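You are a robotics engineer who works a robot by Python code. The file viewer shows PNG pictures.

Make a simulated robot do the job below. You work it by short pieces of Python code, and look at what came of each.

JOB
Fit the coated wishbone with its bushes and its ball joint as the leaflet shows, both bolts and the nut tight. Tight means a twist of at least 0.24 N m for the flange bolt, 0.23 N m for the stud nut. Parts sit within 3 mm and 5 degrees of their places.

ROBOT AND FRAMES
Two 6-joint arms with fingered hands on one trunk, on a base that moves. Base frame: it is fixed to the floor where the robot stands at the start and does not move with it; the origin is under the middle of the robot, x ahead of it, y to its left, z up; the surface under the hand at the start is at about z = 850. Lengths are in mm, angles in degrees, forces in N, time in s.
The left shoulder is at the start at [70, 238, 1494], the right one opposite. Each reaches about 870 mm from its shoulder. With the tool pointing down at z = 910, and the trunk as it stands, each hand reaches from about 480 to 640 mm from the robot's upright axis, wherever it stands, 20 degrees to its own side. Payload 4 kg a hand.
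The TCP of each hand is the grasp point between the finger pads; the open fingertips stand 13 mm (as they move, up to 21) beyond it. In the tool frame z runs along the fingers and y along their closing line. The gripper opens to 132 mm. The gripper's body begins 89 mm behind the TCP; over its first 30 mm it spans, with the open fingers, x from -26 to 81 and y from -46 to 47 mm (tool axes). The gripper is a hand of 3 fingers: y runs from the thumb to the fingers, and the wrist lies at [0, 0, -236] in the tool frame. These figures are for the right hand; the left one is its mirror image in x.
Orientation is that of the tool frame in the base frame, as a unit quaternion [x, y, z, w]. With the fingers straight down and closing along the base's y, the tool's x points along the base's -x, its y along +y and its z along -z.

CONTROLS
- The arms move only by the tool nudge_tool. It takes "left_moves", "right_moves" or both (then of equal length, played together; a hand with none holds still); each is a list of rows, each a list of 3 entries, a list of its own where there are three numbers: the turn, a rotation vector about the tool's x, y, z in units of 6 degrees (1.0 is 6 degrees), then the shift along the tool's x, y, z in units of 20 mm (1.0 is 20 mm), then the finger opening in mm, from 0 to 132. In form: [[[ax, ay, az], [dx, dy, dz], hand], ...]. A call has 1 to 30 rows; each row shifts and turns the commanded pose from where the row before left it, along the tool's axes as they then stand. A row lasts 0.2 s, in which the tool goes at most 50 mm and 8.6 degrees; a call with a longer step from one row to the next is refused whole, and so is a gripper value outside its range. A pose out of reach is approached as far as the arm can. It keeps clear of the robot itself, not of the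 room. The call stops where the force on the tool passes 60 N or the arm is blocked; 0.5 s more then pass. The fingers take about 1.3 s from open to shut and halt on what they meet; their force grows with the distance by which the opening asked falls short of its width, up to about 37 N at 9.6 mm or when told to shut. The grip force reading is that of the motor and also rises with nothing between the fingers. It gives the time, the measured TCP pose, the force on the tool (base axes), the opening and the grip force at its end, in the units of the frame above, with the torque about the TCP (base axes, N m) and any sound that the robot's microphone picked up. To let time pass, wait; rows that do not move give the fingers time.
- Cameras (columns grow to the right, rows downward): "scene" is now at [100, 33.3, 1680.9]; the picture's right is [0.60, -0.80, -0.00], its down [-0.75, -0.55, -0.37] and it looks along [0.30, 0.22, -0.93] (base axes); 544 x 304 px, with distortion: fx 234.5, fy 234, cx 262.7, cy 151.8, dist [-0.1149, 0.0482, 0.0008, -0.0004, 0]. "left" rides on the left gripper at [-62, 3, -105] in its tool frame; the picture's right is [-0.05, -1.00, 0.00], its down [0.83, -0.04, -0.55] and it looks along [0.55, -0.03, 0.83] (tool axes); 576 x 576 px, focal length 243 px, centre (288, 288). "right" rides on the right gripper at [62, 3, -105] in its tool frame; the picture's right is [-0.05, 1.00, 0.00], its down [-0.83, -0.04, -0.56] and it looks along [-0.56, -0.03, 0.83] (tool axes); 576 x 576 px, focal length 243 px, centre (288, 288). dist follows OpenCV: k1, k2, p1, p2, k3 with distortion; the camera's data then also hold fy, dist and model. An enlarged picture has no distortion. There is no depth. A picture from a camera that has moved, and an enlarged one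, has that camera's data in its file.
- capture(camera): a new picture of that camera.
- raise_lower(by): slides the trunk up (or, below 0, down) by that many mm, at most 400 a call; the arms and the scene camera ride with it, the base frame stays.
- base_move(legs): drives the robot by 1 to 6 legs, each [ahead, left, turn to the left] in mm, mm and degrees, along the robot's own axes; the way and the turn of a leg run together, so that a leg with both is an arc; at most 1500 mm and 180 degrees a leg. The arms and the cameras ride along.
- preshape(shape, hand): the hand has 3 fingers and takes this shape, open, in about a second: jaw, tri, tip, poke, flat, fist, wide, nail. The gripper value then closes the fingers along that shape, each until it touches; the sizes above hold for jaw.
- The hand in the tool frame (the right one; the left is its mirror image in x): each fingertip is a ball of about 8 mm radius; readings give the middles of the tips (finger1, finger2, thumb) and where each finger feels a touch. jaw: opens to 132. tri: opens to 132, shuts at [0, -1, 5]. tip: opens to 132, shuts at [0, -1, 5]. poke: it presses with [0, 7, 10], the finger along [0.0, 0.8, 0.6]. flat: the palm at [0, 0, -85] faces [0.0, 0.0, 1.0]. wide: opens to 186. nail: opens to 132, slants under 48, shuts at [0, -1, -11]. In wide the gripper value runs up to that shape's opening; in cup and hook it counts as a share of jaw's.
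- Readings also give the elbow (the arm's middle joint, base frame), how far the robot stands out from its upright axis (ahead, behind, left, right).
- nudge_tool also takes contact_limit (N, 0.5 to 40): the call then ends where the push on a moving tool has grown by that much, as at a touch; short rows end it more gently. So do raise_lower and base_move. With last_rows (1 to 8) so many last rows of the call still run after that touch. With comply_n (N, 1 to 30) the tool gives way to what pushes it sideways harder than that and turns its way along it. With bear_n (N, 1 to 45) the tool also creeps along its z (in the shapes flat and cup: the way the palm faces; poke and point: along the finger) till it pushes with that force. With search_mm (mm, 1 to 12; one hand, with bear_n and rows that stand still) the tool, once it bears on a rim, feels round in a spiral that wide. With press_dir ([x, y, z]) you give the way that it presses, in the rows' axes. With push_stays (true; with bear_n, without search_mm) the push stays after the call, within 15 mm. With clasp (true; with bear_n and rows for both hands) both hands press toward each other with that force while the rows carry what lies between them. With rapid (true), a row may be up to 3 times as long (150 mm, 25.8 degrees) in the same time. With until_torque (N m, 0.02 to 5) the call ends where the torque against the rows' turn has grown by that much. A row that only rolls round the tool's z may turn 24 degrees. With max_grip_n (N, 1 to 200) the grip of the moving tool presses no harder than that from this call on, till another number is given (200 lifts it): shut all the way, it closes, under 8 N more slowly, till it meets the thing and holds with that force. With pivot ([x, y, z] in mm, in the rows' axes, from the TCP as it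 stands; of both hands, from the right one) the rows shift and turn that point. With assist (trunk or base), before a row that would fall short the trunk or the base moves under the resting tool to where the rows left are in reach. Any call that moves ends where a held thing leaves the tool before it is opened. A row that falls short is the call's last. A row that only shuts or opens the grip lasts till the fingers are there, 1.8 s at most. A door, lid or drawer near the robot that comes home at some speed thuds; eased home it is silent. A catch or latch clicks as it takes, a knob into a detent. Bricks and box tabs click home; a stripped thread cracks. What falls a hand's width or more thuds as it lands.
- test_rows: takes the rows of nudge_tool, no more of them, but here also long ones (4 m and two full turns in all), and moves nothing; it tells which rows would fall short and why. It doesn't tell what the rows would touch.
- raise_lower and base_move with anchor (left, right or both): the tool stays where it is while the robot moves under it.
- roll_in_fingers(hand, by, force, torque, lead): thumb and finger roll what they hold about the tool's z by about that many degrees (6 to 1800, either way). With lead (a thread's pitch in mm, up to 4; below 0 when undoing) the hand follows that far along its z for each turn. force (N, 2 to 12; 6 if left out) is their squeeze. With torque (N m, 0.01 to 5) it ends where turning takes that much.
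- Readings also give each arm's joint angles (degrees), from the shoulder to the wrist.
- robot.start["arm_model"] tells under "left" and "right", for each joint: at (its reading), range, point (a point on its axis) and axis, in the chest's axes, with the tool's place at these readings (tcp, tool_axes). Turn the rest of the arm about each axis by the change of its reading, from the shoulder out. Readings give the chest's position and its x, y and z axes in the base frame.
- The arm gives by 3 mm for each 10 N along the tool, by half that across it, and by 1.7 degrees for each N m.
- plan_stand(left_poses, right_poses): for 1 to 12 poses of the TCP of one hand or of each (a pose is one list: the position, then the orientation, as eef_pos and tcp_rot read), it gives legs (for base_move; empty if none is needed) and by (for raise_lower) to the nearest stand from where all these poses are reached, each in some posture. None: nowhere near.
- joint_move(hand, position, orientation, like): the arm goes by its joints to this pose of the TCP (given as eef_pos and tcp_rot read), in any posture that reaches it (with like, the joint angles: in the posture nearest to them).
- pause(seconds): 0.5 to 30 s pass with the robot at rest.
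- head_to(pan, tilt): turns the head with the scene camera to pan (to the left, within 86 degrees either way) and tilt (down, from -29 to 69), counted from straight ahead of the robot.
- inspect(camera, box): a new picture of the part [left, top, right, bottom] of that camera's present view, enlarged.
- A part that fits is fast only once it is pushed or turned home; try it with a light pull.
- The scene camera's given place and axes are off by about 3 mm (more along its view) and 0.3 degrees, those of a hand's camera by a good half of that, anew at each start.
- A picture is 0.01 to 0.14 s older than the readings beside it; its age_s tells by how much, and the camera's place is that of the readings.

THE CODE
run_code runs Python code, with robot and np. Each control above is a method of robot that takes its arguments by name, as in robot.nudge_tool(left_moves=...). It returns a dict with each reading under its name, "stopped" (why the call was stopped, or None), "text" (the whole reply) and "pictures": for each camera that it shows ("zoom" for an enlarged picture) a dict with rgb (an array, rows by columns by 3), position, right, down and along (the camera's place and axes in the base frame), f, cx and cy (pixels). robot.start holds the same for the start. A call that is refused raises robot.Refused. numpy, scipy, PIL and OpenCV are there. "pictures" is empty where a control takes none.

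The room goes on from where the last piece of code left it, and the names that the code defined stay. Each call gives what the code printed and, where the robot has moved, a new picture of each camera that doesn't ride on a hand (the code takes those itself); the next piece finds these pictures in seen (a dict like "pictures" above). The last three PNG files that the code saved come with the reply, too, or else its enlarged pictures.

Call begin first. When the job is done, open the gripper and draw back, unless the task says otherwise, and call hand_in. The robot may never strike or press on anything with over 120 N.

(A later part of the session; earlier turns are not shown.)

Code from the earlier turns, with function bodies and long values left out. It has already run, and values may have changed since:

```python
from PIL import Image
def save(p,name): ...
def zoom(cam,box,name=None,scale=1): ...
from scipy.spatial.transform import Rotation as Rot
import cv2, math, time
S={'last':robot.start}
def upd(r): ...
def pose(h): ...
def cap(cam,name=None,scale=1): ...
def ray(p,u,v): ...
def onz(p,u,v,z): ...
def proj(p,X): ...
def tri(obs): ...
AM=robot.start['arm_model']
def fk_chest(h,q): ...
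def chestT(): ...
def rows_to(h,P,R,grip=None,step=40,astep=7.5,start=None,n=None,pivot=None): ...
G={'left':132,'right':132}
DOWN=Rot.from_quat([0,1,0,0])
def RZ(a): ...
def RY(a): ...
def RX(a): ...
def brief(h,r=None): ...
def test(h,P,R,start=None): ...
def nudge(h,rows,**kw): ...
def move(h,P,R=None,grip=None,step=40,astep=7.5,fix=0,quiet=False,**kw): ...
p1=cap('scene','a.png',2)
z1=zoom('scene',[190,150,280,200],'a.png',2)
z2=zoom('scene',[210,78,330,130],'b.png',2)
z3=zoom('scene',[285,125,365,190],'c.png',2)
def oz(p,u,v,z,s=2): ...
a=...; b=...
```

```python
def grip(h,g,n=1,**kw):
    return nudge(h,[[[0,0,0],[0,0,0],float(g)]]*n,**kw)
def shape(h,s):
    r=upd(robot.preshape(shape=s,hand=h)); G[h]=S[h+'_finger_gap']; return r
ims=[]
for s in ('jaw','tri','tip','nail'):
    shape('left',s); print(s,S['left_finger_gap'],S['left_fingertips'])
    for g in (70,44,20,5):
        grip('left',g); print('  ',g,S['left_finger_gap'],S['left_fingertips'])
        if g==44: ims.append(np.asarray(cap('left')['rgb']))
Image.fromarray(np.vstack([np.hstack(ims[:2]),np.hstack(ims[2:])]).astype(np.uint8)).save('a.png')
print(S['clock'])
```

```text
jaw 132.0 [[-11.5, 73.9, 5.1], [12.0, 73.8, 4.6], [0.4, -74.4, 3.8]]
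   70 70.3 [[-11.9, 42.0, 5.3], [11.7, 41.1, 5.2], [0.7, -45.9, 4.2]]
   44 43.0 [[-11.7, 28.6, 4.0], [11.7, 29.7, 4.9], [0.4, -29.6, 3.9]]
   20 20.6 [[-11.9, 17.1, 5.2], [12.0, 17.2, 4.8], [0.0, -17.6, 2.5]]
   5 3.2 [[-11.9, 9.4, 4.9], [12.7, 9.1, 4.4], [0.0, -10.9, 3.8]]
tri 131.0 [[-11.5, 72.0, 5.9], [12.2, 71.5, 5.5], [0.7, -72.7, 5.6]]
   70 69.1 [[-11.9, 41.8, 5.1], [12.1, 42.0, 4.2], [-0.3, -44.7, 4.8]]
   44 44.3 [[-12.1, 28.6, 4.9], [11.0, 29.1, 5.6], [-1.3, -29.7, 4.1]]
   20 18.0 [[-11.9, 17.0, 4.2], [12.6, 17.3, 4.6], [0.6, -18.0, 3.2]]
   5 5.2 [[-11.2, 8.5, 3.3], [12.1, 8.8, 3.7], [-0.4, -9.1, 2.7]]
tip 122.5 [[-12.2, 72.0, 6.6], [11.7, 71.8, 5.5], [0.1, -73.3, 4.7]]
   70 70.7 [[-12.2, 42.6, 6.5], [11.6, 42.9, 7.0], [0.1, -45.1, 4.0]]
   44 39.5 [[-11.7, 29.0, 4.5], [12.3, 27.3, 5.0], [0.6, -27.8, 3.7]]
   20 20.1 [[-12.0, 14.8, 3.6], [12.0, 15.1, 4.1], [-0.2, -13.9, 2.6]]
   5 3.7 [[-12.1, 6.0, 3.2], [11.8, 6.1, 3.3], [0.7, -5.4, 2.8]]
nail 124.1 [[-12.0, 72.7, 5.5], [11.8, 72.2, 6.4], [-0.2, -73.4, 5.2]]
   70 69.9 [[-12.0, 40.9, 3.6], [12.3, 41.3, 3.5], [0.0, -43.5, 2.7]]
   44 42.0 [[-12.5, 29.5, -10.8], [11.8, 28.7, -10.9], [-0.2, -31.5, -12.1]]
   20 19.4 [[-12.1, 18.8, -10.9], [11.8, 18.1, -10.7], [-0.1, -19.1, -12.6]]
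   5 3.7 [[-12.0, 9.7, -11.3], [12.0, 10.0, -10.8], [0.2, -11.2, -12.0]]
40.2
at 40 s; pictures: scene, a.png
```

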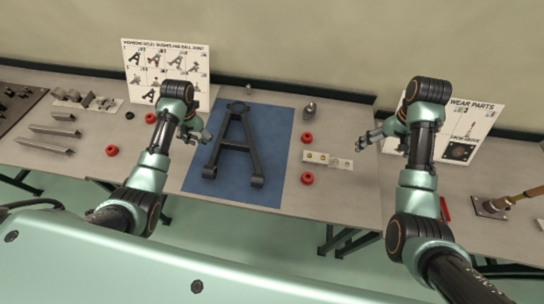

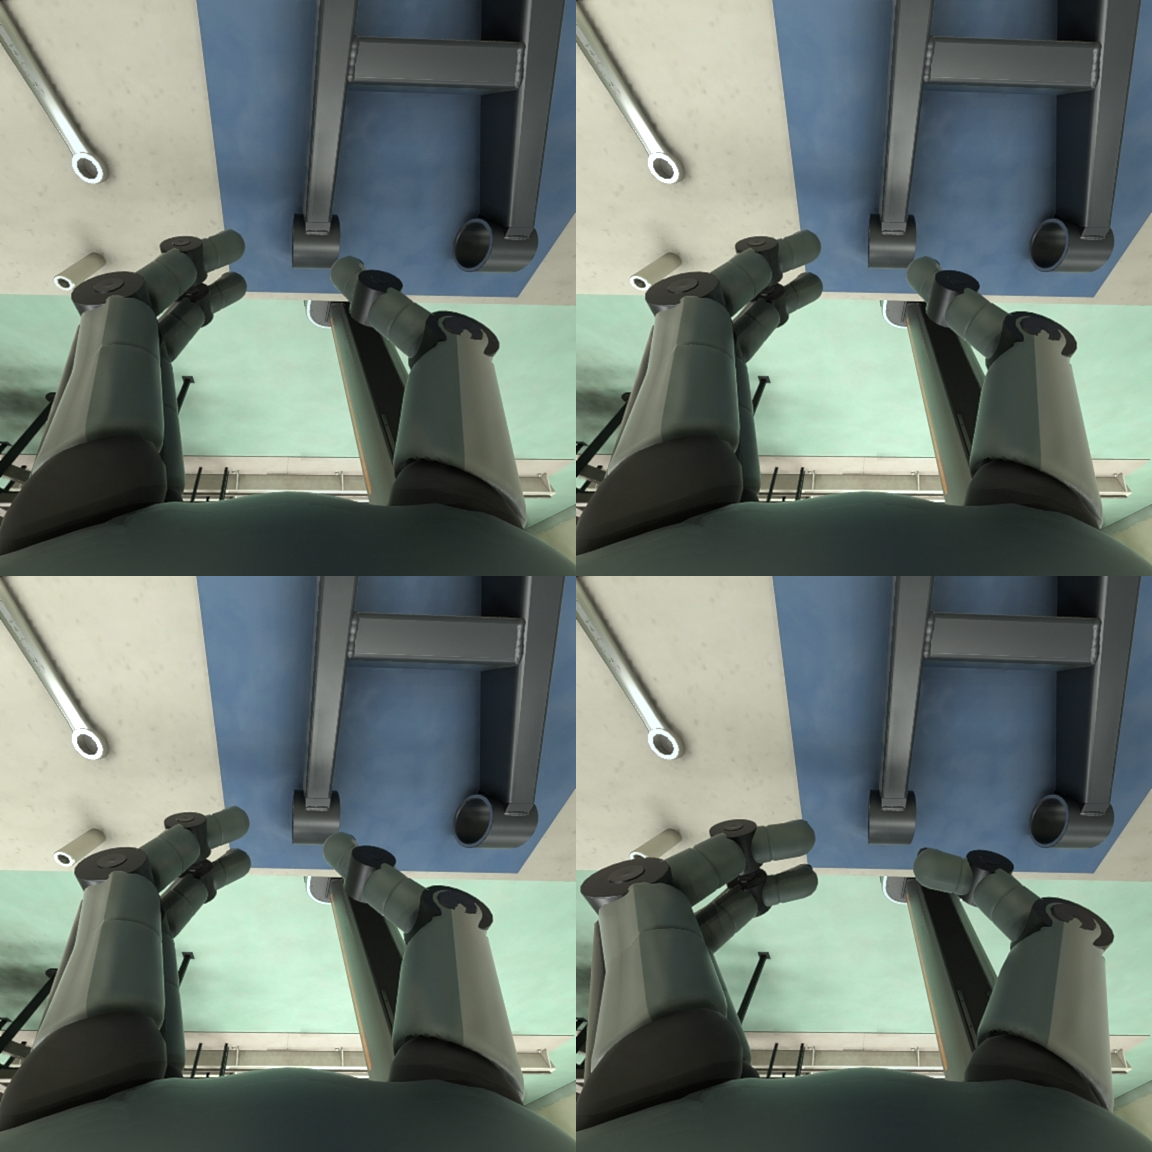

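```python
from scipy.optimize import least_squares
LIM={h:np.array(AM[h]['range']) for h in AM}
def ik(h,P,R,q0=None,C=None):
    C=chestT() if C is None else C
    q0=np.array(S[h+'_joint angles'] if q0 is None else q0,float)
    idx=[0,1,3,4,5,6]
    def f(x):
        q=np.zeros(7);q[idx]=x
        T=C@fk_chest(h,q)[0]
        return np.r_[T[:3,3]-P,200*(Rot.from_matrix(T[:3,:3])*R.inv()).as_rotvec()]
    lo,hi=LIM[h][idx,0],LIM[h][idx,1]
    s=least_squares(f,np.clip(q0[idx],lo+.1,hi-.1),bounds=(lo,hi))
    q=np.zeros(7);q[idx]=s.x
    return q,float(np.linalg.norm(s.fun))
def shot(h):
    r=robot.capture(camera=h); p=dict(r['pictures'][h]); p['tcp']=pose(h); p['hand']=h; return p
shape('left','jaw')
views=[([300,330,1020],DOWN),([300,420,1020],RZ(40)*DOWN),([320,450,1010],RZ(-40)*DOWN),([300,450,1000],RZ(-90)*DOWN),([300,450,1000],RZ(-140)*DOWN),([330,450,1020],RY(-30)*DOWN),([300,400,1000],RX(-30)*RY(-15)*DOWN),([300,500,1000],RX(25)*RY(-15)*DOWN)]
st=None
for P,R in views:
    print(ik('left',np.array(P),R), test('left',P,R)[:150].split('\n')[0])
```

```text
(array([  20.36,   13.54,    0.  ,   82.72,   13.01, -103.27,   88.15]), 6.032501335883607e-13) every row is in reach
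(array([ 22.13,  24.97,   0.  ,  75.25,  23.27, -98.64, 123.66]), 2.9900464862023406e-13) every row is in reach
(array([ 27.89,  25.72,   0.  ,  63.74,  22.58, -93.84,  38.81]), 4.881813348680537e-13) every row is in reach
(array([ 23.22,  27.04,   0.  ,  68.3 ,  24.73, -93.64,  -9.79]), 2.2620995571096534e-13) every row is in reach
(array([ 23.22,  27.05,   0.  ,  68.3 ,  24.73, -93.64, -59.79]), 3.641483376387015e-13) every row is in reach
(array([  3.6 ,  35.97,   0.  ,  88.24,  36.53, -62.17,  88.73]), 2.9195463530952394e-13) every row is in reach
(array([ 13.26,  36.13,   0.  ,  67.79,  67.92, -77.64,  75.97]), 1.6948998156179666e-13) every row is in reach
(array([  8.66,  25.74,   0.  ,  84.59,   1.46, -77.42,  86.1 ]), 3.821366354727039e-13) every row is in reach
at 41 s; pictures: scene
```

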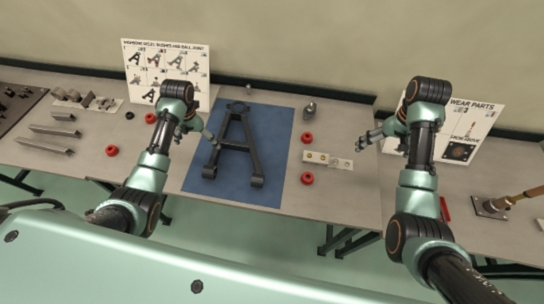

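```python
VL=[]
for P,R in views:
    r=move('left',P,R,quiet=True)
    if r['stopped']: print(r['stopped']);break
    upd(robot.pause(seconds=0.5))
    VL.append(shot('left'))
def sheet(ps,name,cols=4,sz=384):
    ims=[np.asarray(Image.fromarray(np.asarray(p['rgb'] if isinstance(p,dict) else p).astype(np.uint8)).resize((sz,sz),Image.LANCZOS)) for p in ps]
    while len(ims)%cols: ims.append(np.zeros_like(ims[0]))
    Image.fromarray(np.vstack([np.hstack(ims[i:i+cols]) for i in range(0,len(ims),cols)])).save(name)
sheet(VL,'a.png')
for p in VL:
    P,R=p['tcp']; print(R.inv().apply(p['position']-P), np.round(R.inv().apply(p['along']),4).tolist())
```

```text
[ -61.81    4.98 -102.42] [0.5545, -0.028, 0.8317]
[ -62.25    4.94 -105.1 ] [0.554, -0.03, 0.8319]
[ -60.18    4.12 -105.69] [0.554, -0.0291, 0.832]
[ -59.76    4.45 -104.66] [0.5546, -0.0279, 0.8316]
[ -59.77    1.79 -103.63] [0.5552, -0.03, 0.8311]
[ -61.6     4.2  -103.92] [0.555, -0.0304, 0.8313]
[ -62.09    3.37 -105.52] [0.5545, -0.0276, 0.8317]
[ -61.58    4.33 -103.22] [0.5546, -0.0272, 0.8318]
at 62 s; pictures: scene, a.png
```

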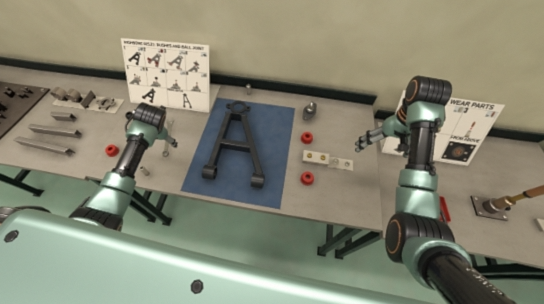

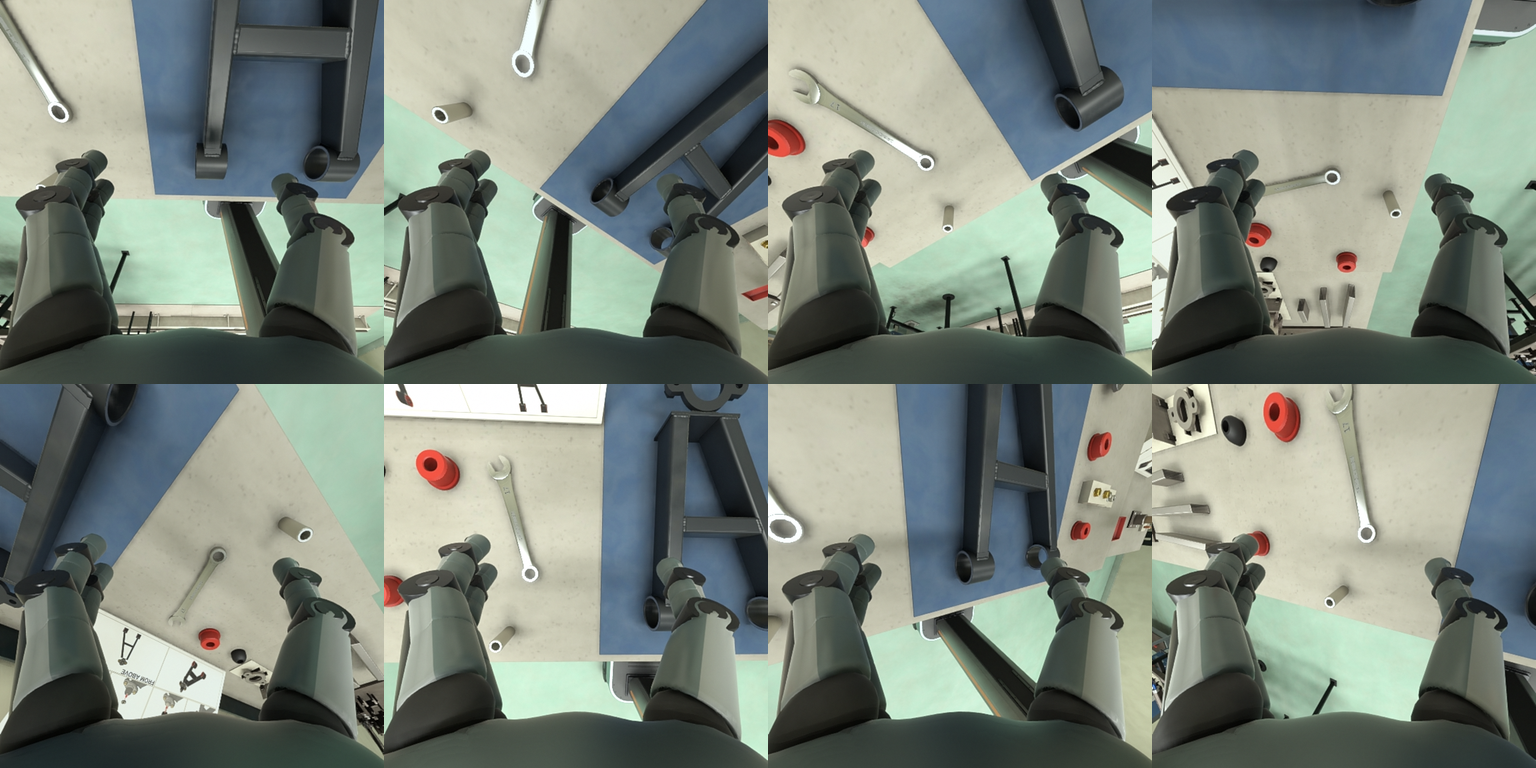

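```python
def ortho(p,x0,x1,y0,y1,z,res=0.5):
    xs=np.arange(x1,x0,-res); ys=np.arange(y1,y0,-res)
    X,Y=np.meshgrid(xs,ys,indexing='ij')
    pts=np.stack([X.ravel(),Y.ravel(),np.full(X.size,z)],1)
    uv=proj(p,pts).reshape(X.shape+(2,)).astype(np.float32)
    dep=((pts-p['position'])@p['along']).reshape(X.shape)
    uv[dep<10]=-100
    im=cv2.remap(np.asarray(p['rgb']).astype(np.uint8),uv[...,0]-.5,uv[...,1]-.5,cv2.INTER_CUBIC)
    return im,xs,ys,uv
def ties(V,box,z=850,res=0.5,w=30,sr=12):
    O=[ortho(p,*box,z,res) for p in V]
    xs,ys=O[0][1],O[0][2]
    H=[];M=[]
    for (im,_,_,uv),p in zip(O,V):
        f=im.astype(np.float32); g=f.mean(2)
        ok=(g>110)&(g<245)&(f[...,0]>0.93*f[...,1])&(f[...,0]<1.15*f[...,1])&(uv[...,0]>3)&(uv[...,0]<573)&(uv[...,1]>3)&(uv[...,1]<480)
        hp=cv2.GaussianBlur(g,(0,0),1.6)-cv2.GaussianBlur(g,(0,0),6)
        ok&=np.abs(hp)<14
        H.append(hp);M.append(cv2.erode(ok.astype(np.uint8),np.ones((2*w+9,2*w+9),np.uint8)))
    T=[]
    for i in range(w+sr,len(xs)-w-sr,w):
        for j in range(w+sr,len(ys)-w-sr,w):
            vs=[k for k in range(len(V)) if M[k][i,j]]
            if len(vs)<2: continue
            X=np.array([xs[i],ys[j],z]); vs.sort(key=lambda k:np.linalg.norm(V[k]['position']-X))
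            a=vs[0]; t=H[a][i-w:i+w+1,j-w:j+w+1]; ob=[(a,proj(V[a],X))]
            for k in vs[1:]:
                c=cv2.matchTemplate(H[k][i-w-sr:i+w+sr+1,j-w-sr:j+w+sr+1],t,cv2.TM_CCOEFF_NORMED)
                ii,jj=np.unravel_index(c.argmax(),c.shape)
                if c.max()<0.7 or min(ii,jj)==0 or max(ii,jj)==2*sr: continue
                di=(c[ii-1,jj]-c[ii+1,jj])/(2*(c[ii-1,jj]-2*c[ii,jj]+c[ii+1,jj])); dj=(c[ii,jj-1]-c[ii,jj+1])/(2*(c[ii,jj-1]-2*c[ii,jj]+c[ii,jj+1]))
                ob.append((k,proj(V[k],X-np.array([ii+di-sr,jj+dj-sr,0])*res)))
            if len(ob)>1: T.append(ob)
    return T
def camR(p): return np.stack([p['right'],p['down'],p['along']],1)
def corr(p,x):
    R=camR(p); q=dict(p); R2=R@Rot.from_rotvec(np.radians(x[3:6])).as_matrix()
    q['position']=p['position']+R@x[:3]; q['right'],q['down'],q['along']=R2.T; return q
def resid(V,T,z):
    out=[]
    for ob in T:
        Xs=np.array([onz(V[k],u[0],u[1],z)[:2] for k,u in ob]); out.append((Xs-Xs.mean(0)).ravel())
    return np.concatenate(out)
TL=ties(VL,(180,560,400,760)); print(len(TL),np.bincount([k for ob in TL for k,_ in ob]))
print('raw',resid(VL,TL,850).std())
s=least_squares(lambda x:resid([corr(p,x) for p in VL],TL,850+x[6]),np.zeros(7),loss='soft_l1',f_scale=.3)
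print(s.x,s.fun.std(),np.median(np.abs(s.fun)))
```

```text
344 [ 87 115 209 288 280 219  39 271]
raw 0.8161108516730411
[-0.24 -0.17  2.37  0.18  0.13  0.02  0.88] 0.47404645285279484 0.28393344453584746
at 62 s; pictures: none, as the robot has not moved
```

```python
def shiftp(p,d):
    q=dict(p); q['position']=p['position']+d[:3]; R2=Rot.from_rotvec(np.radians(d[3:6])).as_matrix()@camR(p); q['right'],q['down'],q['along']=R2.T; return q
class FastT:
    def __init__(s,V,T):
        s.k=np.array([k for ob in T for k,_ in ob]); s.t=np.array([i for i,ob in enumerate(T) for _ in ob])
        uv=np.array([u for ob in T for _,u in ob]); p=V[0]
        s.d=np.c_[(uv[:,0]-p['cx'])/p['f'],(uv[:,1]-p['cy'])/p['f'],np.ones(len(uv))]; s.n=np.bincount(s.t)
    def __call__(s,V,z):
        Rs=np.array([camR(p) for p in V])[s.k]; O=np.array([p['position'] for p in V])[s.k]
        D=np.einsum('nij,nj->ni',Rs,s.d); X=(O+D*((z-O[:,2])/D[:,2])[:,None])[:,:2]
        m=np.stack([np.bincount(s.t,X[:,0]),np.bincount(s.t,X[:,1])],1)/s.n[:,None]
        return (X-m[s.t]).ravel()
def calib(V,T):
    F=FastT(V,T); n=len(V)
    def f(x):
        d=x[7:].reshape(n,6)
        r=F([shiftp(corr(p,x),d[i]) for i,p in enumerate(V)],850+x[6])/0.25
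        r=np.sign(r)*np.sqrt(2*(np.sqrt(1+r*r)-1))
        return np.r_[r,(d[:,:3]/0.5).ravel(),(d[:,3:]/0.08).ravel(),x[:3]/1.5,x[3:6]/0.17,x[6]/1.0]
    s=least_squares(f,np.zeros(7+6*n))
    x=s.x; print('hand-eye',x[:7]); d=x[7:].reshape(n,6); print(d)
    print('sd',np.sqrt(np.diag(np.linalg.inv(s.jac.T@s.jac)))[:7])
    W=[shiftp(corr(p,x),d[i]) for i,p in enumerate(V)]
    r=F(W,850+x[6]); print(r.std(),np.median(np.abs(r)))
    return x[:6],W
HE={}
HE['left'],WL=calib(VL,TL)
for p,w,(P,R) in zip(VL,WL,views):
    print(p['tcp'][0]-P, w['position']-camR(w)@HE['left'][:3]-p['tcp'][1].apply([-62,3,-105])-P)
```

```text
hand-eye [-0.31 -0.4   2.26  0.14  0.11  0.    0.55]
[[-0.18  0.08  0.3  -0.04 -0.01 -0.01]
 [-0.13 -0.09 -0.33 -0.01  0.02  0.01]
 [ 0.23  0.11 -0.68  0.09 -0.04  0.01]
 [-0.46 -0.25  1.    0.07  0.04  0.05]
 [ 0.12  0.35  0.01 -0.07  0.05 -0.01]
 [ 0.29  0.29 -0.27  0.03 -0.03  0.  ]
 [ 0.16 -0.23 -0.62 -0.02 -0.02 -0.  ]
 [-0.03 -0.26  0.45 -0.06  0.01 -0.02]]
sd [0.24 0.33 0.59 0.04 0.05 0.08 0.77]
0.07766297917788346 0.03842812325123646
[ 0.1 -0.2  0. ] [-0.28  1.86 -2.27]
[ 1.7 -0.7 -1. ] [ 0.52  0.86 -1.23]
[-0.3  0.6 -1.2] [-0.76  2.74 -1.21]
[-0.6  1.1 -0.6] [0.4  3.1  0.07]
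[ 1.2 -1.6  2.2] [2.25 1.12 0.85]
[-0.6  1.6  0.6] [-0.12  3.09 -0.81]
[-0.4  0.3 -1.8] [-0.29  0.67 -2.15]
[-0.4 -1.9  0.8] [-0.39 -0.19  0.16]
at 62 s; pictures: none, as the robot has not moved
```

```python
from scipy.ndimage import map_coordinates, gaussian_filter
from PIL import ImageDraw
def basis(n):
    n=np.array(n,float);n/=np.linalg.norm(n)
    a=np.cross(n,[0,0,1.]) if abs(n[2])<0.9 else np.array([1.,0,0])-n*n[0]
    a/=np.linalg.norm(a); return a,np.cross(n,a),n
def circ(c,n,r,N=72,a0=0,a1=360):
    a,b,n=basis(n); t=np.radians(np.linspace(a0,a1,N,endpoint=(a1-a0)<360))
    return np.array(c)+r*(np.cos(t)[:,None]*a+np.sin(t)[:,None]*b)
def overlay(p,curves,center=None,half=None,out=600,name=None,gain=1.0,pts=()):
    rgb=np.clip(np.asarray(p['rgb']).astype(float)*gain,0,255).astype(np.uint8); Hh,Ww=rgb.shape[:2]
    if center is None: c=np.array([Ww/2,Hh/2]); half=max(Ww,Hh)/2
    else:
        c=proj(p,center); half=half*p['f']/((np.array(center)-p['position'])@p['along'])
    s=out/(2*half)
    M=np.array([[s,0,-(c[0]-half-.5)*s-.5],[0,s,-(c[1]-half-.5)*s-.5]])
    im=Image.fromarray(cv2.warpAffine(rgb,M,(out,out),flags=cv2.INTER_CUBIC)); d=ImageDraw.Draw(im)
    cols=[(255,255,0),(0,255,255),(0,255,0),(255,0,255),(255,128,0),(255,255,255)]
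    for i,cv_ in enumerate(curves):
        for u in np.atleast_2d(proj(p,cv_)):
            x,y=(u-c+half)*s; d.ellipse([x-.9,y-.9,x+.9,y+.9],fill=cols[i%6])
    if name: im.save(name)
    return np.asarray(im)
def tile(ims,name,cols=3):
    ims=list(ims)
    while len(ims)%cols: ims.append(np.zeros_like(ims[0]))
    Image.fromarray(np.vstack([np.hstack(ims[i:i+cols]) for i in range(0,len(ims),cols)])).save(name)
ax=np.array([-0.03,1,0]);ax/=np.linalg.norm(ax)
cL=np.array([256,307,879.]); cR=np.array([261,113,879.])
cs=lambda c:[circ(c+ax*22,ax,26,48),circ(c-ax*22,ax,26,48)]
tile([overlay(WL[k],cs(c),c,50,450,gain=1.8) for k,c in((0,cL),(1,cL),(2,cL),(6,cL),(0,cR),(5,cL))],'a.png')
```

```text
at 62 s; pictures: a.png
```

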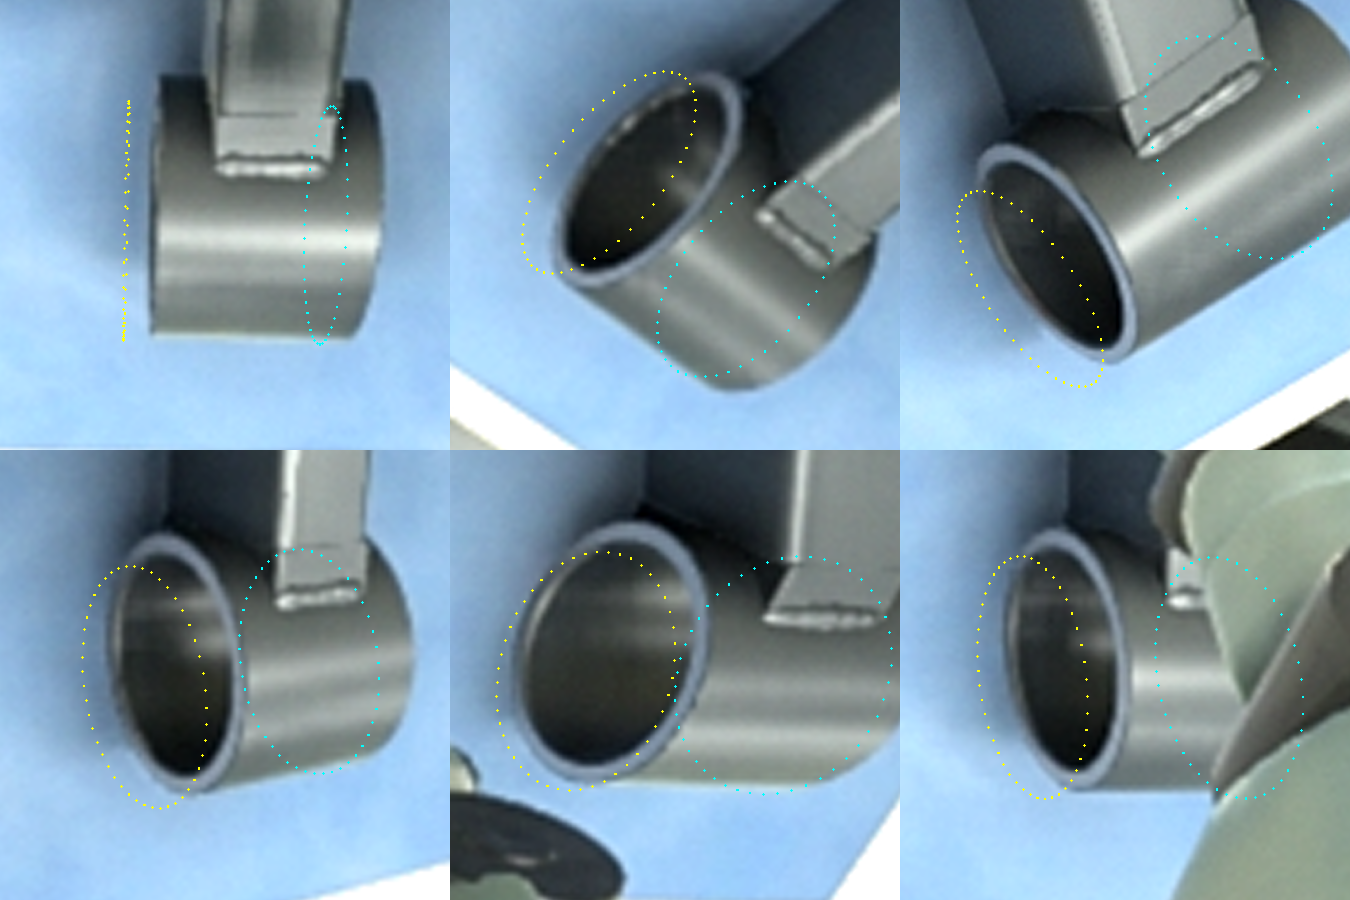

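```python
def chan(p,kind):
    key='_c'+kind
    if key not in p:
        f=np.asarray(p['rgb']).astype(float)
        g={'g':lambda:f.mean(2),'r':lambda:f[...,0]-.5*(f[...,1]+f[...,2]),'b':lambda:f[...,2]-f[...,0],'B':lambda:f[...,2],'R':lambda:f[...,0],'y':lambda:f[...,0]-f[...,2]}[kind]()
        p[key]=gaussian_filter(g,0.6)
    return p[key]
def edgefit(model,x0,srs=(6,4,2.5,2),prior=None,thr=2.0,verbose=True):
    # model(x)-> list of (pic, pts3d, inside3d, polarity(+1 brighter outward,0 any), channel); srs in px
    x=np.array(x0,float); x00=x.copy()
    for sr in srs:
        M=model(x); obs=[]
        for (p,pts,cen,pol,ch) in M:
            uv=proj(p,pts); t=np.gradient(uv,axis=0); n=np.c_[t[:,1],-t[:,0]]; n/=np.linalg.norm(n,axis=1)[:,None]+1e-9
            n*=np.sign(((uv-proj(p,cen))*n).sum(1).sum())
            k=max(1,p['f']/243*0.6) if p['f']>300 else 1
            ss=np.arange(-sr*k-.5,sr*k+.51,.25); im=chan(p,ch)
            Q=uv[:,None,:]+ss[None,:,None]*n[:,None,:]
            v=map_coordinates(im,[Q[...,1]-.5,Q[...,0]-.5],order=3,mode='nearest',prefilter=False)
            g=np.gradient(v,.25,axis=1); g=np.abs(g) if pol==0 else g*pol
            j=g.argmax(1); gm=g.max(1); ok=(j>0)&(j<len(ss)-1)&(gm>thr)&(uv[:,0]>2)&(uv[:,1]>2)&(uv[:,0]<im.shape[1]-2)&(uv[:,1]<im.shape[0]-2)
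            j=np.clip(j,1,len(ss)-2); i=np.arange(len(j)); den=g[i,j-1]-2*g[i,j]+g[i,j+1]
            o=ss[j]+.25*np.clip((g[i,j-1]-g[i,j+1])/(2*np.where(den==0,1,den)),-1,1)
            obs.append((uv+o[:,None]*n,n,ok,k))
        def f(x):
            r=[((proj(m[0],m[1])-e)*n).sum(1)[ok]/k for m,(e,n,ok,k) in zip(model(x),obs)]
            r=np.concatenate(r); r=r/0.3; r=np.sign(r)*np.sqrt(np.log1p(r*r))*0.3
            if prior is not None: r=np.r_[r,0.6*(x-x00)/np.array(prior)]
            return r
        s=least_squares(f,x); x=s.x
    if verbose: print('fit',x,'n',len(s.fun),'med',round(float(np.median(np.abs(s.fun))),2))
    return x
def axv(yaw,pit=0): return np.array([-np.sin(np.radians(yaw))*np.cos(np.radians(pit)),np.cos(np.radians(yaw))*np.cos(np.radians(pit)),np.sin(np.radians(pit))])
def tp(p,c,half,out,u,v):  # tile pixel -> picture pixel
    cc=proj(p,c); h=half*p['f']/((np.array(c)-p['position'])@p['along']); return (p,cc[0]-h+u*2*h/out,cc[1]-h+v*2*h/out)
X,e=tri([tp(WL[1],cL,50,450,648-450,178),tp(WL[2],cL,50,450,1057-900,253),tp(WL[6],cL,50,450,176,662-450),tp(WL[5],cL,50,450,1064-900,657-450)]);print(X,e)
xl=edgefit(lambda x:[(WL[k],circ(x[:3],axv(x[4]),x[3]),x[:3],1,'g') for k in(1,2,5,6)],np.r_[X,22,1.5])
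xo=edgefit(lambda x:[(WL[k],circ(xl[:3],axv(xl[4]),x[0]),xl[:3],0,'g') for k in(1,2,5,6)],[26],srs=(2,1.5))
ax=axv(xl[4]); f0=xl[:3]
cs2=[circ(f0,ax,xl[3],48),circ(f0,ax,xo[0],48),circ(f0-ax*48,ax,xo[0],48),circ(f0-ax*194,ax,xo[0],48),circ(f0-ax*242,ax,xo[0],48)]
tile([overlay(WL[k],cs2,c,50,450,gain=1.8) for k,c in((0,cL),(1,cL),(2,cL),(6,cL),(0,cR),(5,cL))],'a.png')
```

```text
[260.84 322.08 881.61] [0.4309040264457447, 0.26875778107505266, 0.39611838047759723, 0.6050581783429244]
fit [260.31 323.34 881.34  23.82   1.55] n 288 med 0.12
fit [23.83] n 266 med 0.11
at 62 s; pictures: a.png
```

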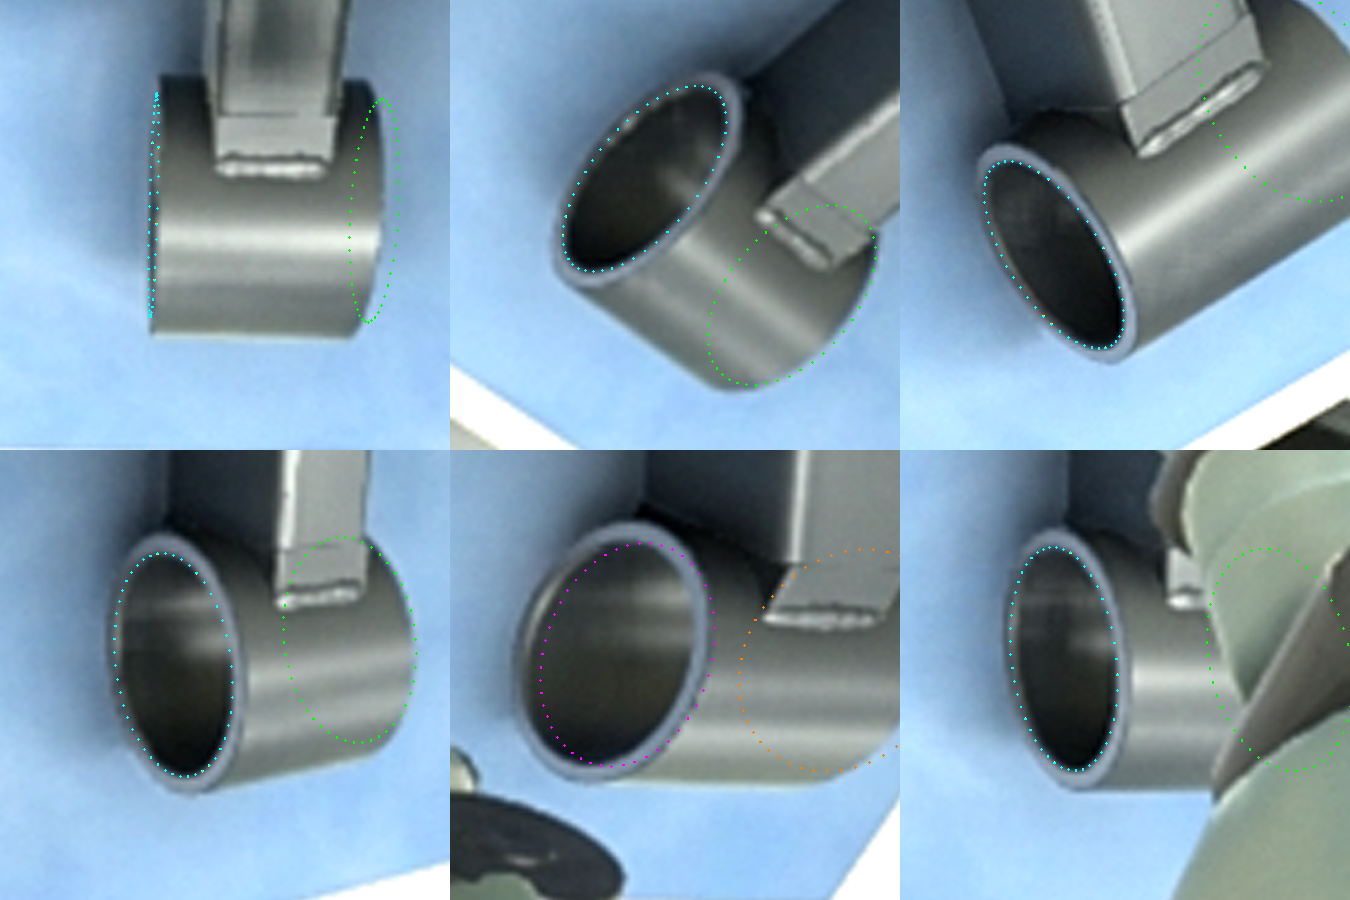

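```python
def m(x):
    a=axv(x[4],x[6])
    return [(WL[k],circ(x[:3],a,x[3]),x[:3],1,'g') for k in(1,2,5,6)]+[(WL[0],circ(x[:3]-a*x[5],a,x[3]),x[:3]-a*x[5],1,'g')]
xe=edgefit(m,np.r_[xl,190,0],srs=(4,3,2))
ax=axv(xe[4],xe[6]); f0=xe[:3]
cs2=[circ(f0,ax,27.5,48),circ(f0-ax*45,ax,27.5,48),circ(f0-ax*xe[5],ax,27.5,48),circ(f0-ax*(xe[5]+45),ax,27.5,48)]
tile([overlay(WL[k],cs2,c,50,450,gain=1.8) for k,c in((0,f0-ax*22),(6,f0-ax*22),(0,f0-ax*212))],'a.png')
viewsR=[([330,-130,1020],RZ(60)*DOWN),([330,-130,1000],RZ(0)*DOWN),([330,-130,1010],RZ(60)*DOWN),([330,-130,1000],RZ(120)*DOWN),([330,-100,1000],RZ(180)*DOWN),([360,-100,1000],RY(-30)*RZ(180)*DOWN),([360,-60,990],RX(30)*RY(-20)*RZ(180)*DOWN),([360,-160,1000],RX(-15)*RY(-30)*RZ(180)*DOWN)]
q=None
for P,R in viewsR:
    q,e=ik('right',np.array(P),R,q); print(q,e)
```

```text
fit [260.28 323.22 881.25  23.92   1.81 188.38  -0.43] n 355 med 0.12
[  26.47  -13.94    0.     73.02  -12.6   -99.93 -145.81] 2.6599112006405925e-13
[ 26.25 -13.44   0.    69.82 -12.07 -96.55 -85.28] 1.7478940835400345e-13
[  26.34  -13.69    0.     71.45  -12.33  -98.25 -145.54] 2.9839639580010253e-13
[  60.47  -17.54    0.      2.    -21.3   -75.41 -172.  ] 86.10098491030475
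[  42.26  -23.      0.      2.    -79.6   -45.76 -172.  ] 208.7646291650245
[  42.78  -23.      0.      2.    -93.02  -43.1  -172.  ] 139.99600795797878
[  56.37   -4.13    0.      2.   -140.73   56.93 -107.67] 77.56103776340346
[  58.88   -1.09    0.      2.   -164.     51.84 -106.78] 150.79859220515465
at 62 s; pictures: a.png
```

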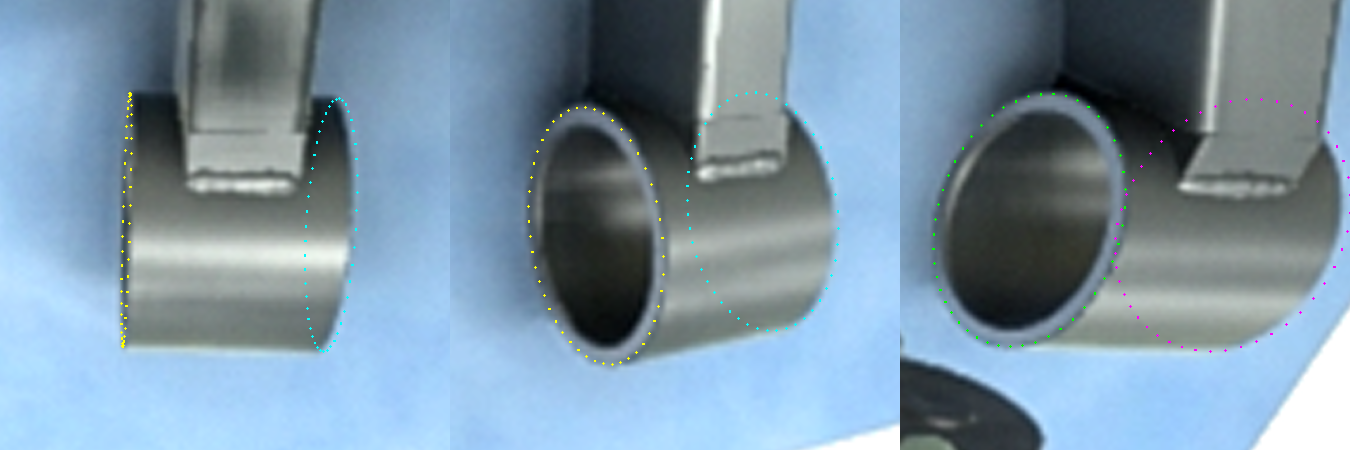

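```python
viewsR=[([330,-160,1000],RZ(0)*DOWN),([330,-130,1010],RZ(50)*DOWN),([330,-130,1000],RZ(-50)*DOWN),([330,-130,1000],RZ(-110)*DOWN),([330,-110,1000],RZ(-175)*DOWN),([380,-110,1000],RY(-30)*RZ(-180)*DOWN),([380,-160,1000],RX(-15)*RY(-30)*RZ(-180)*DOWN),([330,-60,990],RX(35)*RY(-20)*RZ(-180)*DOWN)]
q=None
for P,R in viewsR:
    q,e=ik('right',np.array(P),R,q); print(q,round(e,1))
VR=[]
for P,R in viewsR:
    t=test('right',P,R)
    if not t.startswith('every'): print(P,t[:300]); continue
    r=move('right',P,R,quiet=True)
    if r['stopped']: print(r['stopped']);break
    upd(robot.pause(seconds=0.5))
    VR.append(shot('right'))
sheet(VR,'a.png'); brief('right')
```

```text
[ 25.7   -9.8    0.    71.61  -8.86 -97.55 -86.8 ] 0.0
[  26.33  -13.69    0.     71.45  -12.33  -98.25 -135.55] 0.0
[ 26.24 -13.45   0.    69.82 -12.08 -96.55 -35.28] 0.0
[ 26.25 -13.45   0.    69.81 -12.08 -96.54  24.73] 0.0
[ 26.76 -15.77   0.    68.24 -14.07 -95.71  90.9 ] 0.0
[ 12.69 -18.68   0.    81.78 -19.74 -64.93  92.99] 0.0
[ 12.76 -18.75   0.    80.32 -34.48 -64.31  92.39] 0.0
[  9.63  -7.26   0.    82.91  27.06 -71.58  92.41] 0.0
[330, -130, 1010] right hand would fall short: row 5, 6, 7 (row 5: the arm would meet the robot's body; short by 4.0 mm and 7.0 degrees; no clear posture reaches the last pose from here; it does with the base 71.0 mm ahead and 71.0 to the left; it does with the tool turned by [10.0, 11.0, 0.0] degrees about the base 
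[330, -130, 1000] right hand would fall short: row 5, 6, 7 (row 5: the arm would meet the robot's body; short by 4.0 mm and 7.0 degrees; no clear posture reaches the last pose from here; it does with the base 71.0 mm ahead and 71.0 to the left; it does with the tool turned by [12.0, 10.0, 0.0] degrees about the base 
[330, -130, 1000] right hand would fall short: row 10, 11, 12, 13, 14, 15 (row 10: the arm would meet the robot's body; short by 2.0 mm and 7.0 degrees; no clear posture reaches the last pose from here; it does with the base 71.0 mm ahead and 71.0 to the left; it does with the tool turned by [14.0, 6.0, 0.0] degrees 
[330, -110, 1000] right hand would fall short: row 9, 10, 11, 12, 13, 14, 15, 16, 17, 18, 19, 20, 21, 22, 23, 24 (row 9: the arm would meet the robot's body; short by 2.0 mm and 7.0 degrees; no clear posture reaches the last pose from here; it does with the base 71.0 mm ahead and 71.0 to the left; it does with the to
[380, -110, 1000] right hand would fall short: row 3, 4, 5, 6, 7, 8, 9, 10, 11, 12, 13, 14, 15, 16, 17, 18, 19, 20, 21, 22, 23, 24 (row 3: the arm would meet the robot's body; short by 3.0 mm and 7.0 degrees; no clear posture reaches the last pose from here; it does with the base 0.0 mm ahead and 100.0 to the left; i
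[380, -160, 1000] right hand would fall short: row 16, 17, 18, 19, 20, 21, 22, 23, 24 (row 16: the arm would meet the robot's body; short by 1.0 mm and 6.0 degrees; no clear posture reaches the last pose from here; it does with the base 0.0 mm ahead and 100.0 to the left; it does with the tool turned by [26.0, 4.0, 1
[330, -60, 990] right hand would fall short: row 2, 3, 4, 5, 6, 7, 8, 9, 10, 11, 12, 13, 14, 15, 16, 17, 18, 19, 20, 21, 22, 23, 24 (row 2: the arm would meet the robot's body; short by 5.0 mm and 7.0 degrees; another posture of the arm reaches the last pose; with assist the robot looks for a place from which the r
right t 64.4 pos [ 324.5 -162.7 1001.4] z [ 0.  0. -1.] y [-0.  1.  0.] F [0.6, -0.4, 0.2] T [0.02, 0.01, 0.01] gap 131.9 gf 0.1 q [24.2, -9.8, 0.0, 74.6, -9.0, -99.0, -87.4]
at 64 s; pictures: scene, a.png
```

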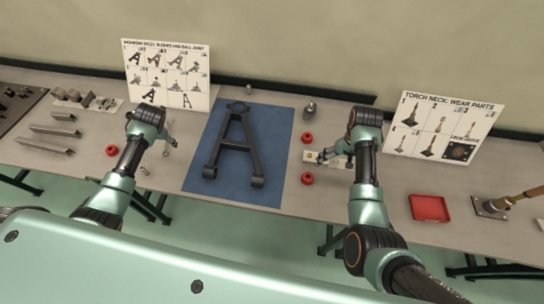

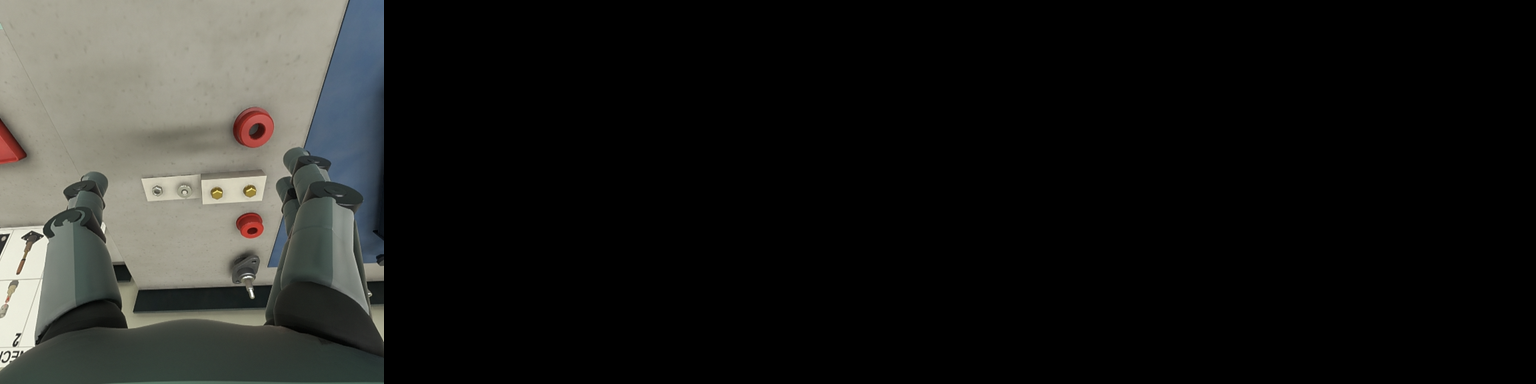

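```python
def base_to(x,y,th=0,**kw):
    bx,by,bt=S['robot x, y, heading']
    d=RZ(-bt).apply([x-bx,y-by,0])
    r=upd(robot.base_move(legs=[[float(d[0]),float(d[1]),float(th-bt)]],**kw))
    print('base',S['robot x, y, heading'],r['stopped']); return r
move('left',[260,480,1030],DOWN)
move('right',[330,-260,1010],DOWN)
base_to(-200,140)
VR=VR[:1]
for P,R in viewsR[1:]:
    t=test('right',P,R)
    if not t.startswith('every'): print(P,t[:300]); continue
    r=move('right',P,R,quiet=True)
    if r['stopped']: print(r['stopped']);break
    upd(robot.pause(seconds=0.5))
    VR.append(shot('right'))
sheet(VR,'a.png'); brief('right')
```

```text
left t 65.6 pos [ 260.3  479.2 1027.9] z [ 0.01 -0.   -1.  ] y [ 0.  1. -0.] F [-0.3, -0.1, 0.1] T [-0.01, -0.03, -0.06] gap 122.4 gf 0.0 q [14.5, 36.9, 0.0, 80.6, 35.9, -96.4, 84.1] 
right t 66.8 pos [ 333.8 -259.3 1010.8] z [ 0.  0. -1.] y [-0.  1.  0.] F [0.1, 0.6, -0.6] T [-0.02, -0.03, 0.0] gap 131.9 gf 0.0 q [25.4, 3.2, 0.0, 75.5, 3.1, -100.9, -90.8] 
base [-198.3, 143.2, -0.0] None
right t 86.8 pos [330.6 -59.  990.8] z [ 0.34  0.53 -0.77] y [-0.01 -0.82 -0.57] F [0.2, -0.7, -0.1] T [0.02, -0.02, 0.02] gap 132.0 gf 0.0 q [5.3, 14.6, 0.0, 87.3, 48.9, -72.2, 91.6]
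at 87 s; pictures: scene, a.png
```

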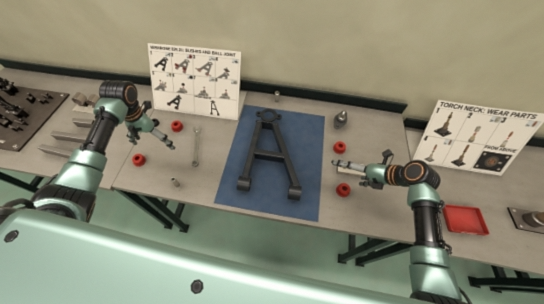

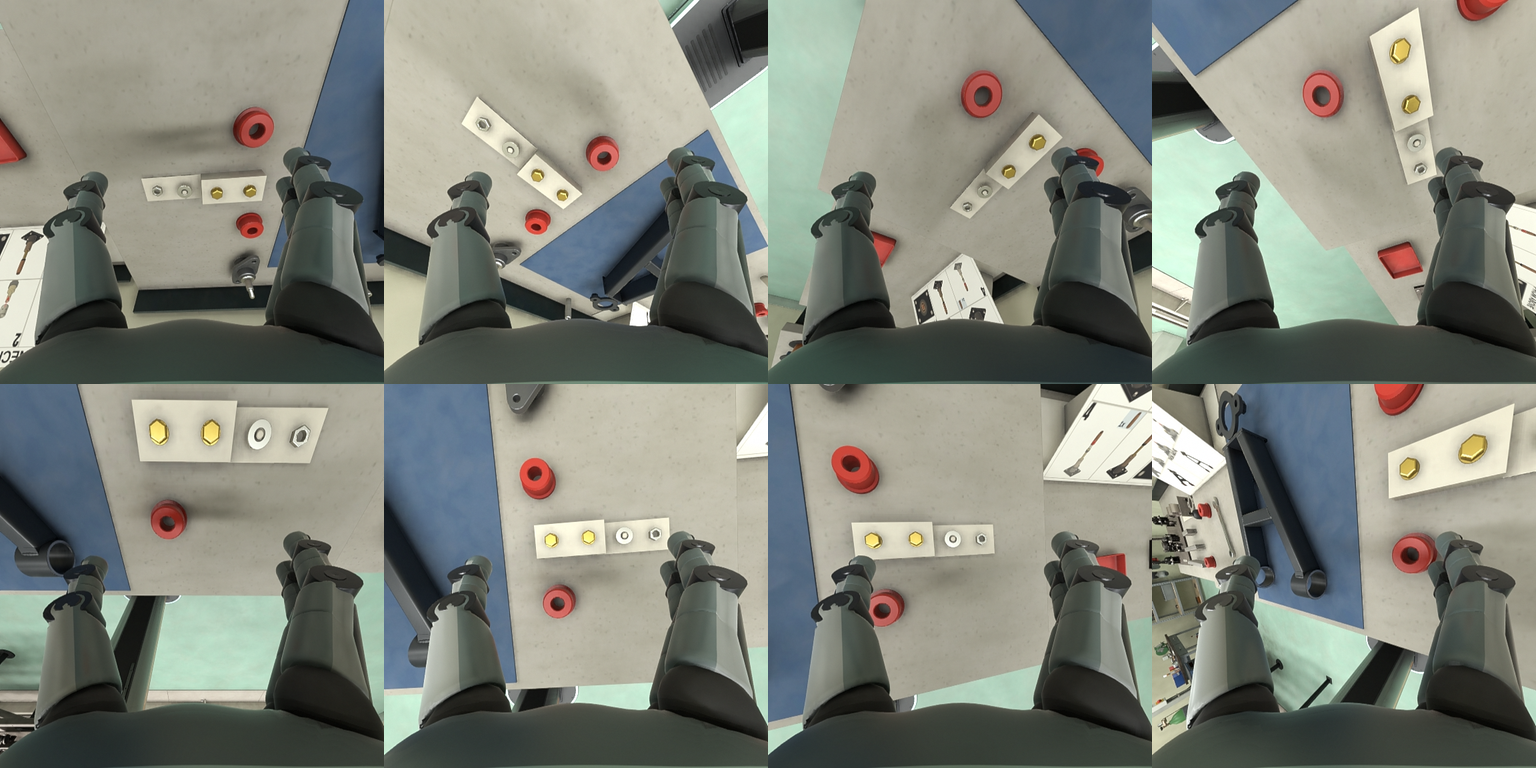

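```python
TR=ties(VR,(190,620,-330,10)); print(len(TR),np.bincount([k for ob in TR for k,_ in ob]))
HE['right'],WR=calib(VR,TR)
UP=np.array([0,0,1.])
for p in VR:
    P,R=p['tcp']; print(R.inv().apply(p['position']-P))
b=np.array([325,-77,850.])
bc=lambda b:[circ(b+UP*26,UP,22,48),circ(b+UP*26,UP,10.5,24),circ(b+UP*4,UP,27,48)]
tile([overlay(WR[k],bc(b),b+UP*12,45,400) for k in (0,1,2,4,5,7)],'a.png')
```

```text
329 [261 213 236 223 141 252 280  43]
hand-eye [ 0.13  0.41  2.56  0.04 -0.16 -0.06  0.64]
[[ 0.38  0.43  0.44 -0.03 -0.05 -0.  ]
 [ 0.27 -0.28  0.22 -0.   -0.06 -0.04]
 [-0.44  0.43 -0.53 -0.    0.01 -0.02]
 [-0.46 -0.35  0.78  0.08 -0.06  0.04]
 [ 0.05 -0.35 -0.55 -0.02  0.01  0.12]
 [ 0.64 -0.14  0.54  0.01 -0.04  0.02]
 [-0.39  0.08 -0.65  0.    0.07  0.04]
 [-0.04  0.17 -0.41  0.01  0.08 -0.15]]
sd [0.21 0.3  0.62 0.03 0.05 0.08 0.9 ]
0.07046124885489896 0.03980253002470846
[  60.19    2.82 -105.4 ]
[  59.69    3.36 -105.66]
[  59.69    3.94 -106.22]
[  62.32    3.43 -105.23]
[  61.82    2.72 -106.53]
[  61.87    1.84 -106.19]
[  63.1     3.13 -106.53]
[  61.76    2.84 -106.31]
at 87 s; pictures: a.png
```

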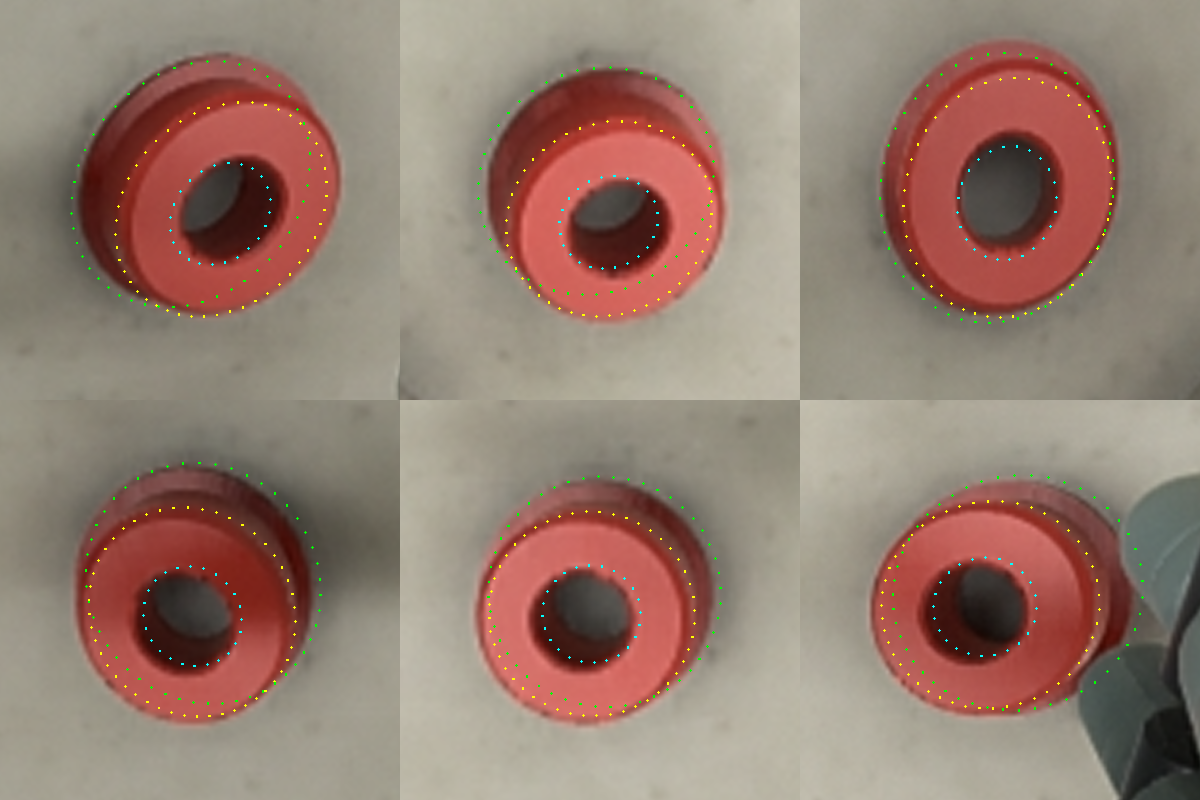

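```python
from scipy.spatial import ConvexHull
def runs(idx,N):
    m=np.zeros(N,bool); m[idx]=True
    if m.all(): return [np.arange(N)]
    s=int(np.argmin(m)); out=[];cur=[]
    for i in range(s,s+N+1):
        if m[i%N]: cur.append(i%N)
        else:
            if len(cur)>=3: out.append(np.array(cur))
            cur=[]
    return out
def silmodel(V,circles,x,ch='r',pol=-1,N=72):
    sel=[]
    for p in V:
        cs=circles(x); uv=np.vstack([proj(p,circ(c,n,r,N)) for c,n,r in cs]); hv=ConvexHull(uv).vertices
        for i in range(len(cs)):
            for rr in runs(hv[(hv//N)==i]%N,N): sel.append((p,i,rr))
    def model(x):
        cs=circles(x); return [(p,circ(*cs[i],N)[rr],cs[i][0],pol,ch) for p,i,rr in sel]
    return model
VV=[WR[k] for k in (0,1,2,3,4,5)]
xb=edgefit(lambda x:[(p,circ(x[:3],UP,x[3],48),x[:3],1,'R') for p in VV],[323,-75,877,11])
xb2=edgefit(lambda x:[(p,circ(np.r_[xb[:2],x[0]],UP,x[1],48),xb[:3],1,'R') for p in VV[2:]],[850,10],srs=(2,1.5))
def bc(x): 
    c=np.r_[xb[:2],0]; return [(c+UP*x[0],UP,x[1]),(c+UP*x[2],UP,x[3]),(c+UP*850.6,UP,x[3])]
x=np.array([875,22.5,854.5,27])
for i in range(2): x=edgefit(silmodel(VV,bc,x),x,srs=(3,2))
tile([overlay(WR[k],[circ(*c,48) for c in bc(x)]+[circ(xb[:3],UP,xb[3],24)],b+UP*12,45,400) for k in (0,1,2,4,5,7)],'a.png')
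```

```text
fit [323.79 -75.09 877.3   10.83] n 288 med 0.21
fit [858.64   9.77] n 91 med 0.27
fit [875.4   22.8  856.52  26.69] n 456 med 0.15
fit [875.3   22.84 856.16  26.7 ] n 456 med 0.14
at 87 s; pictures: a.png
```

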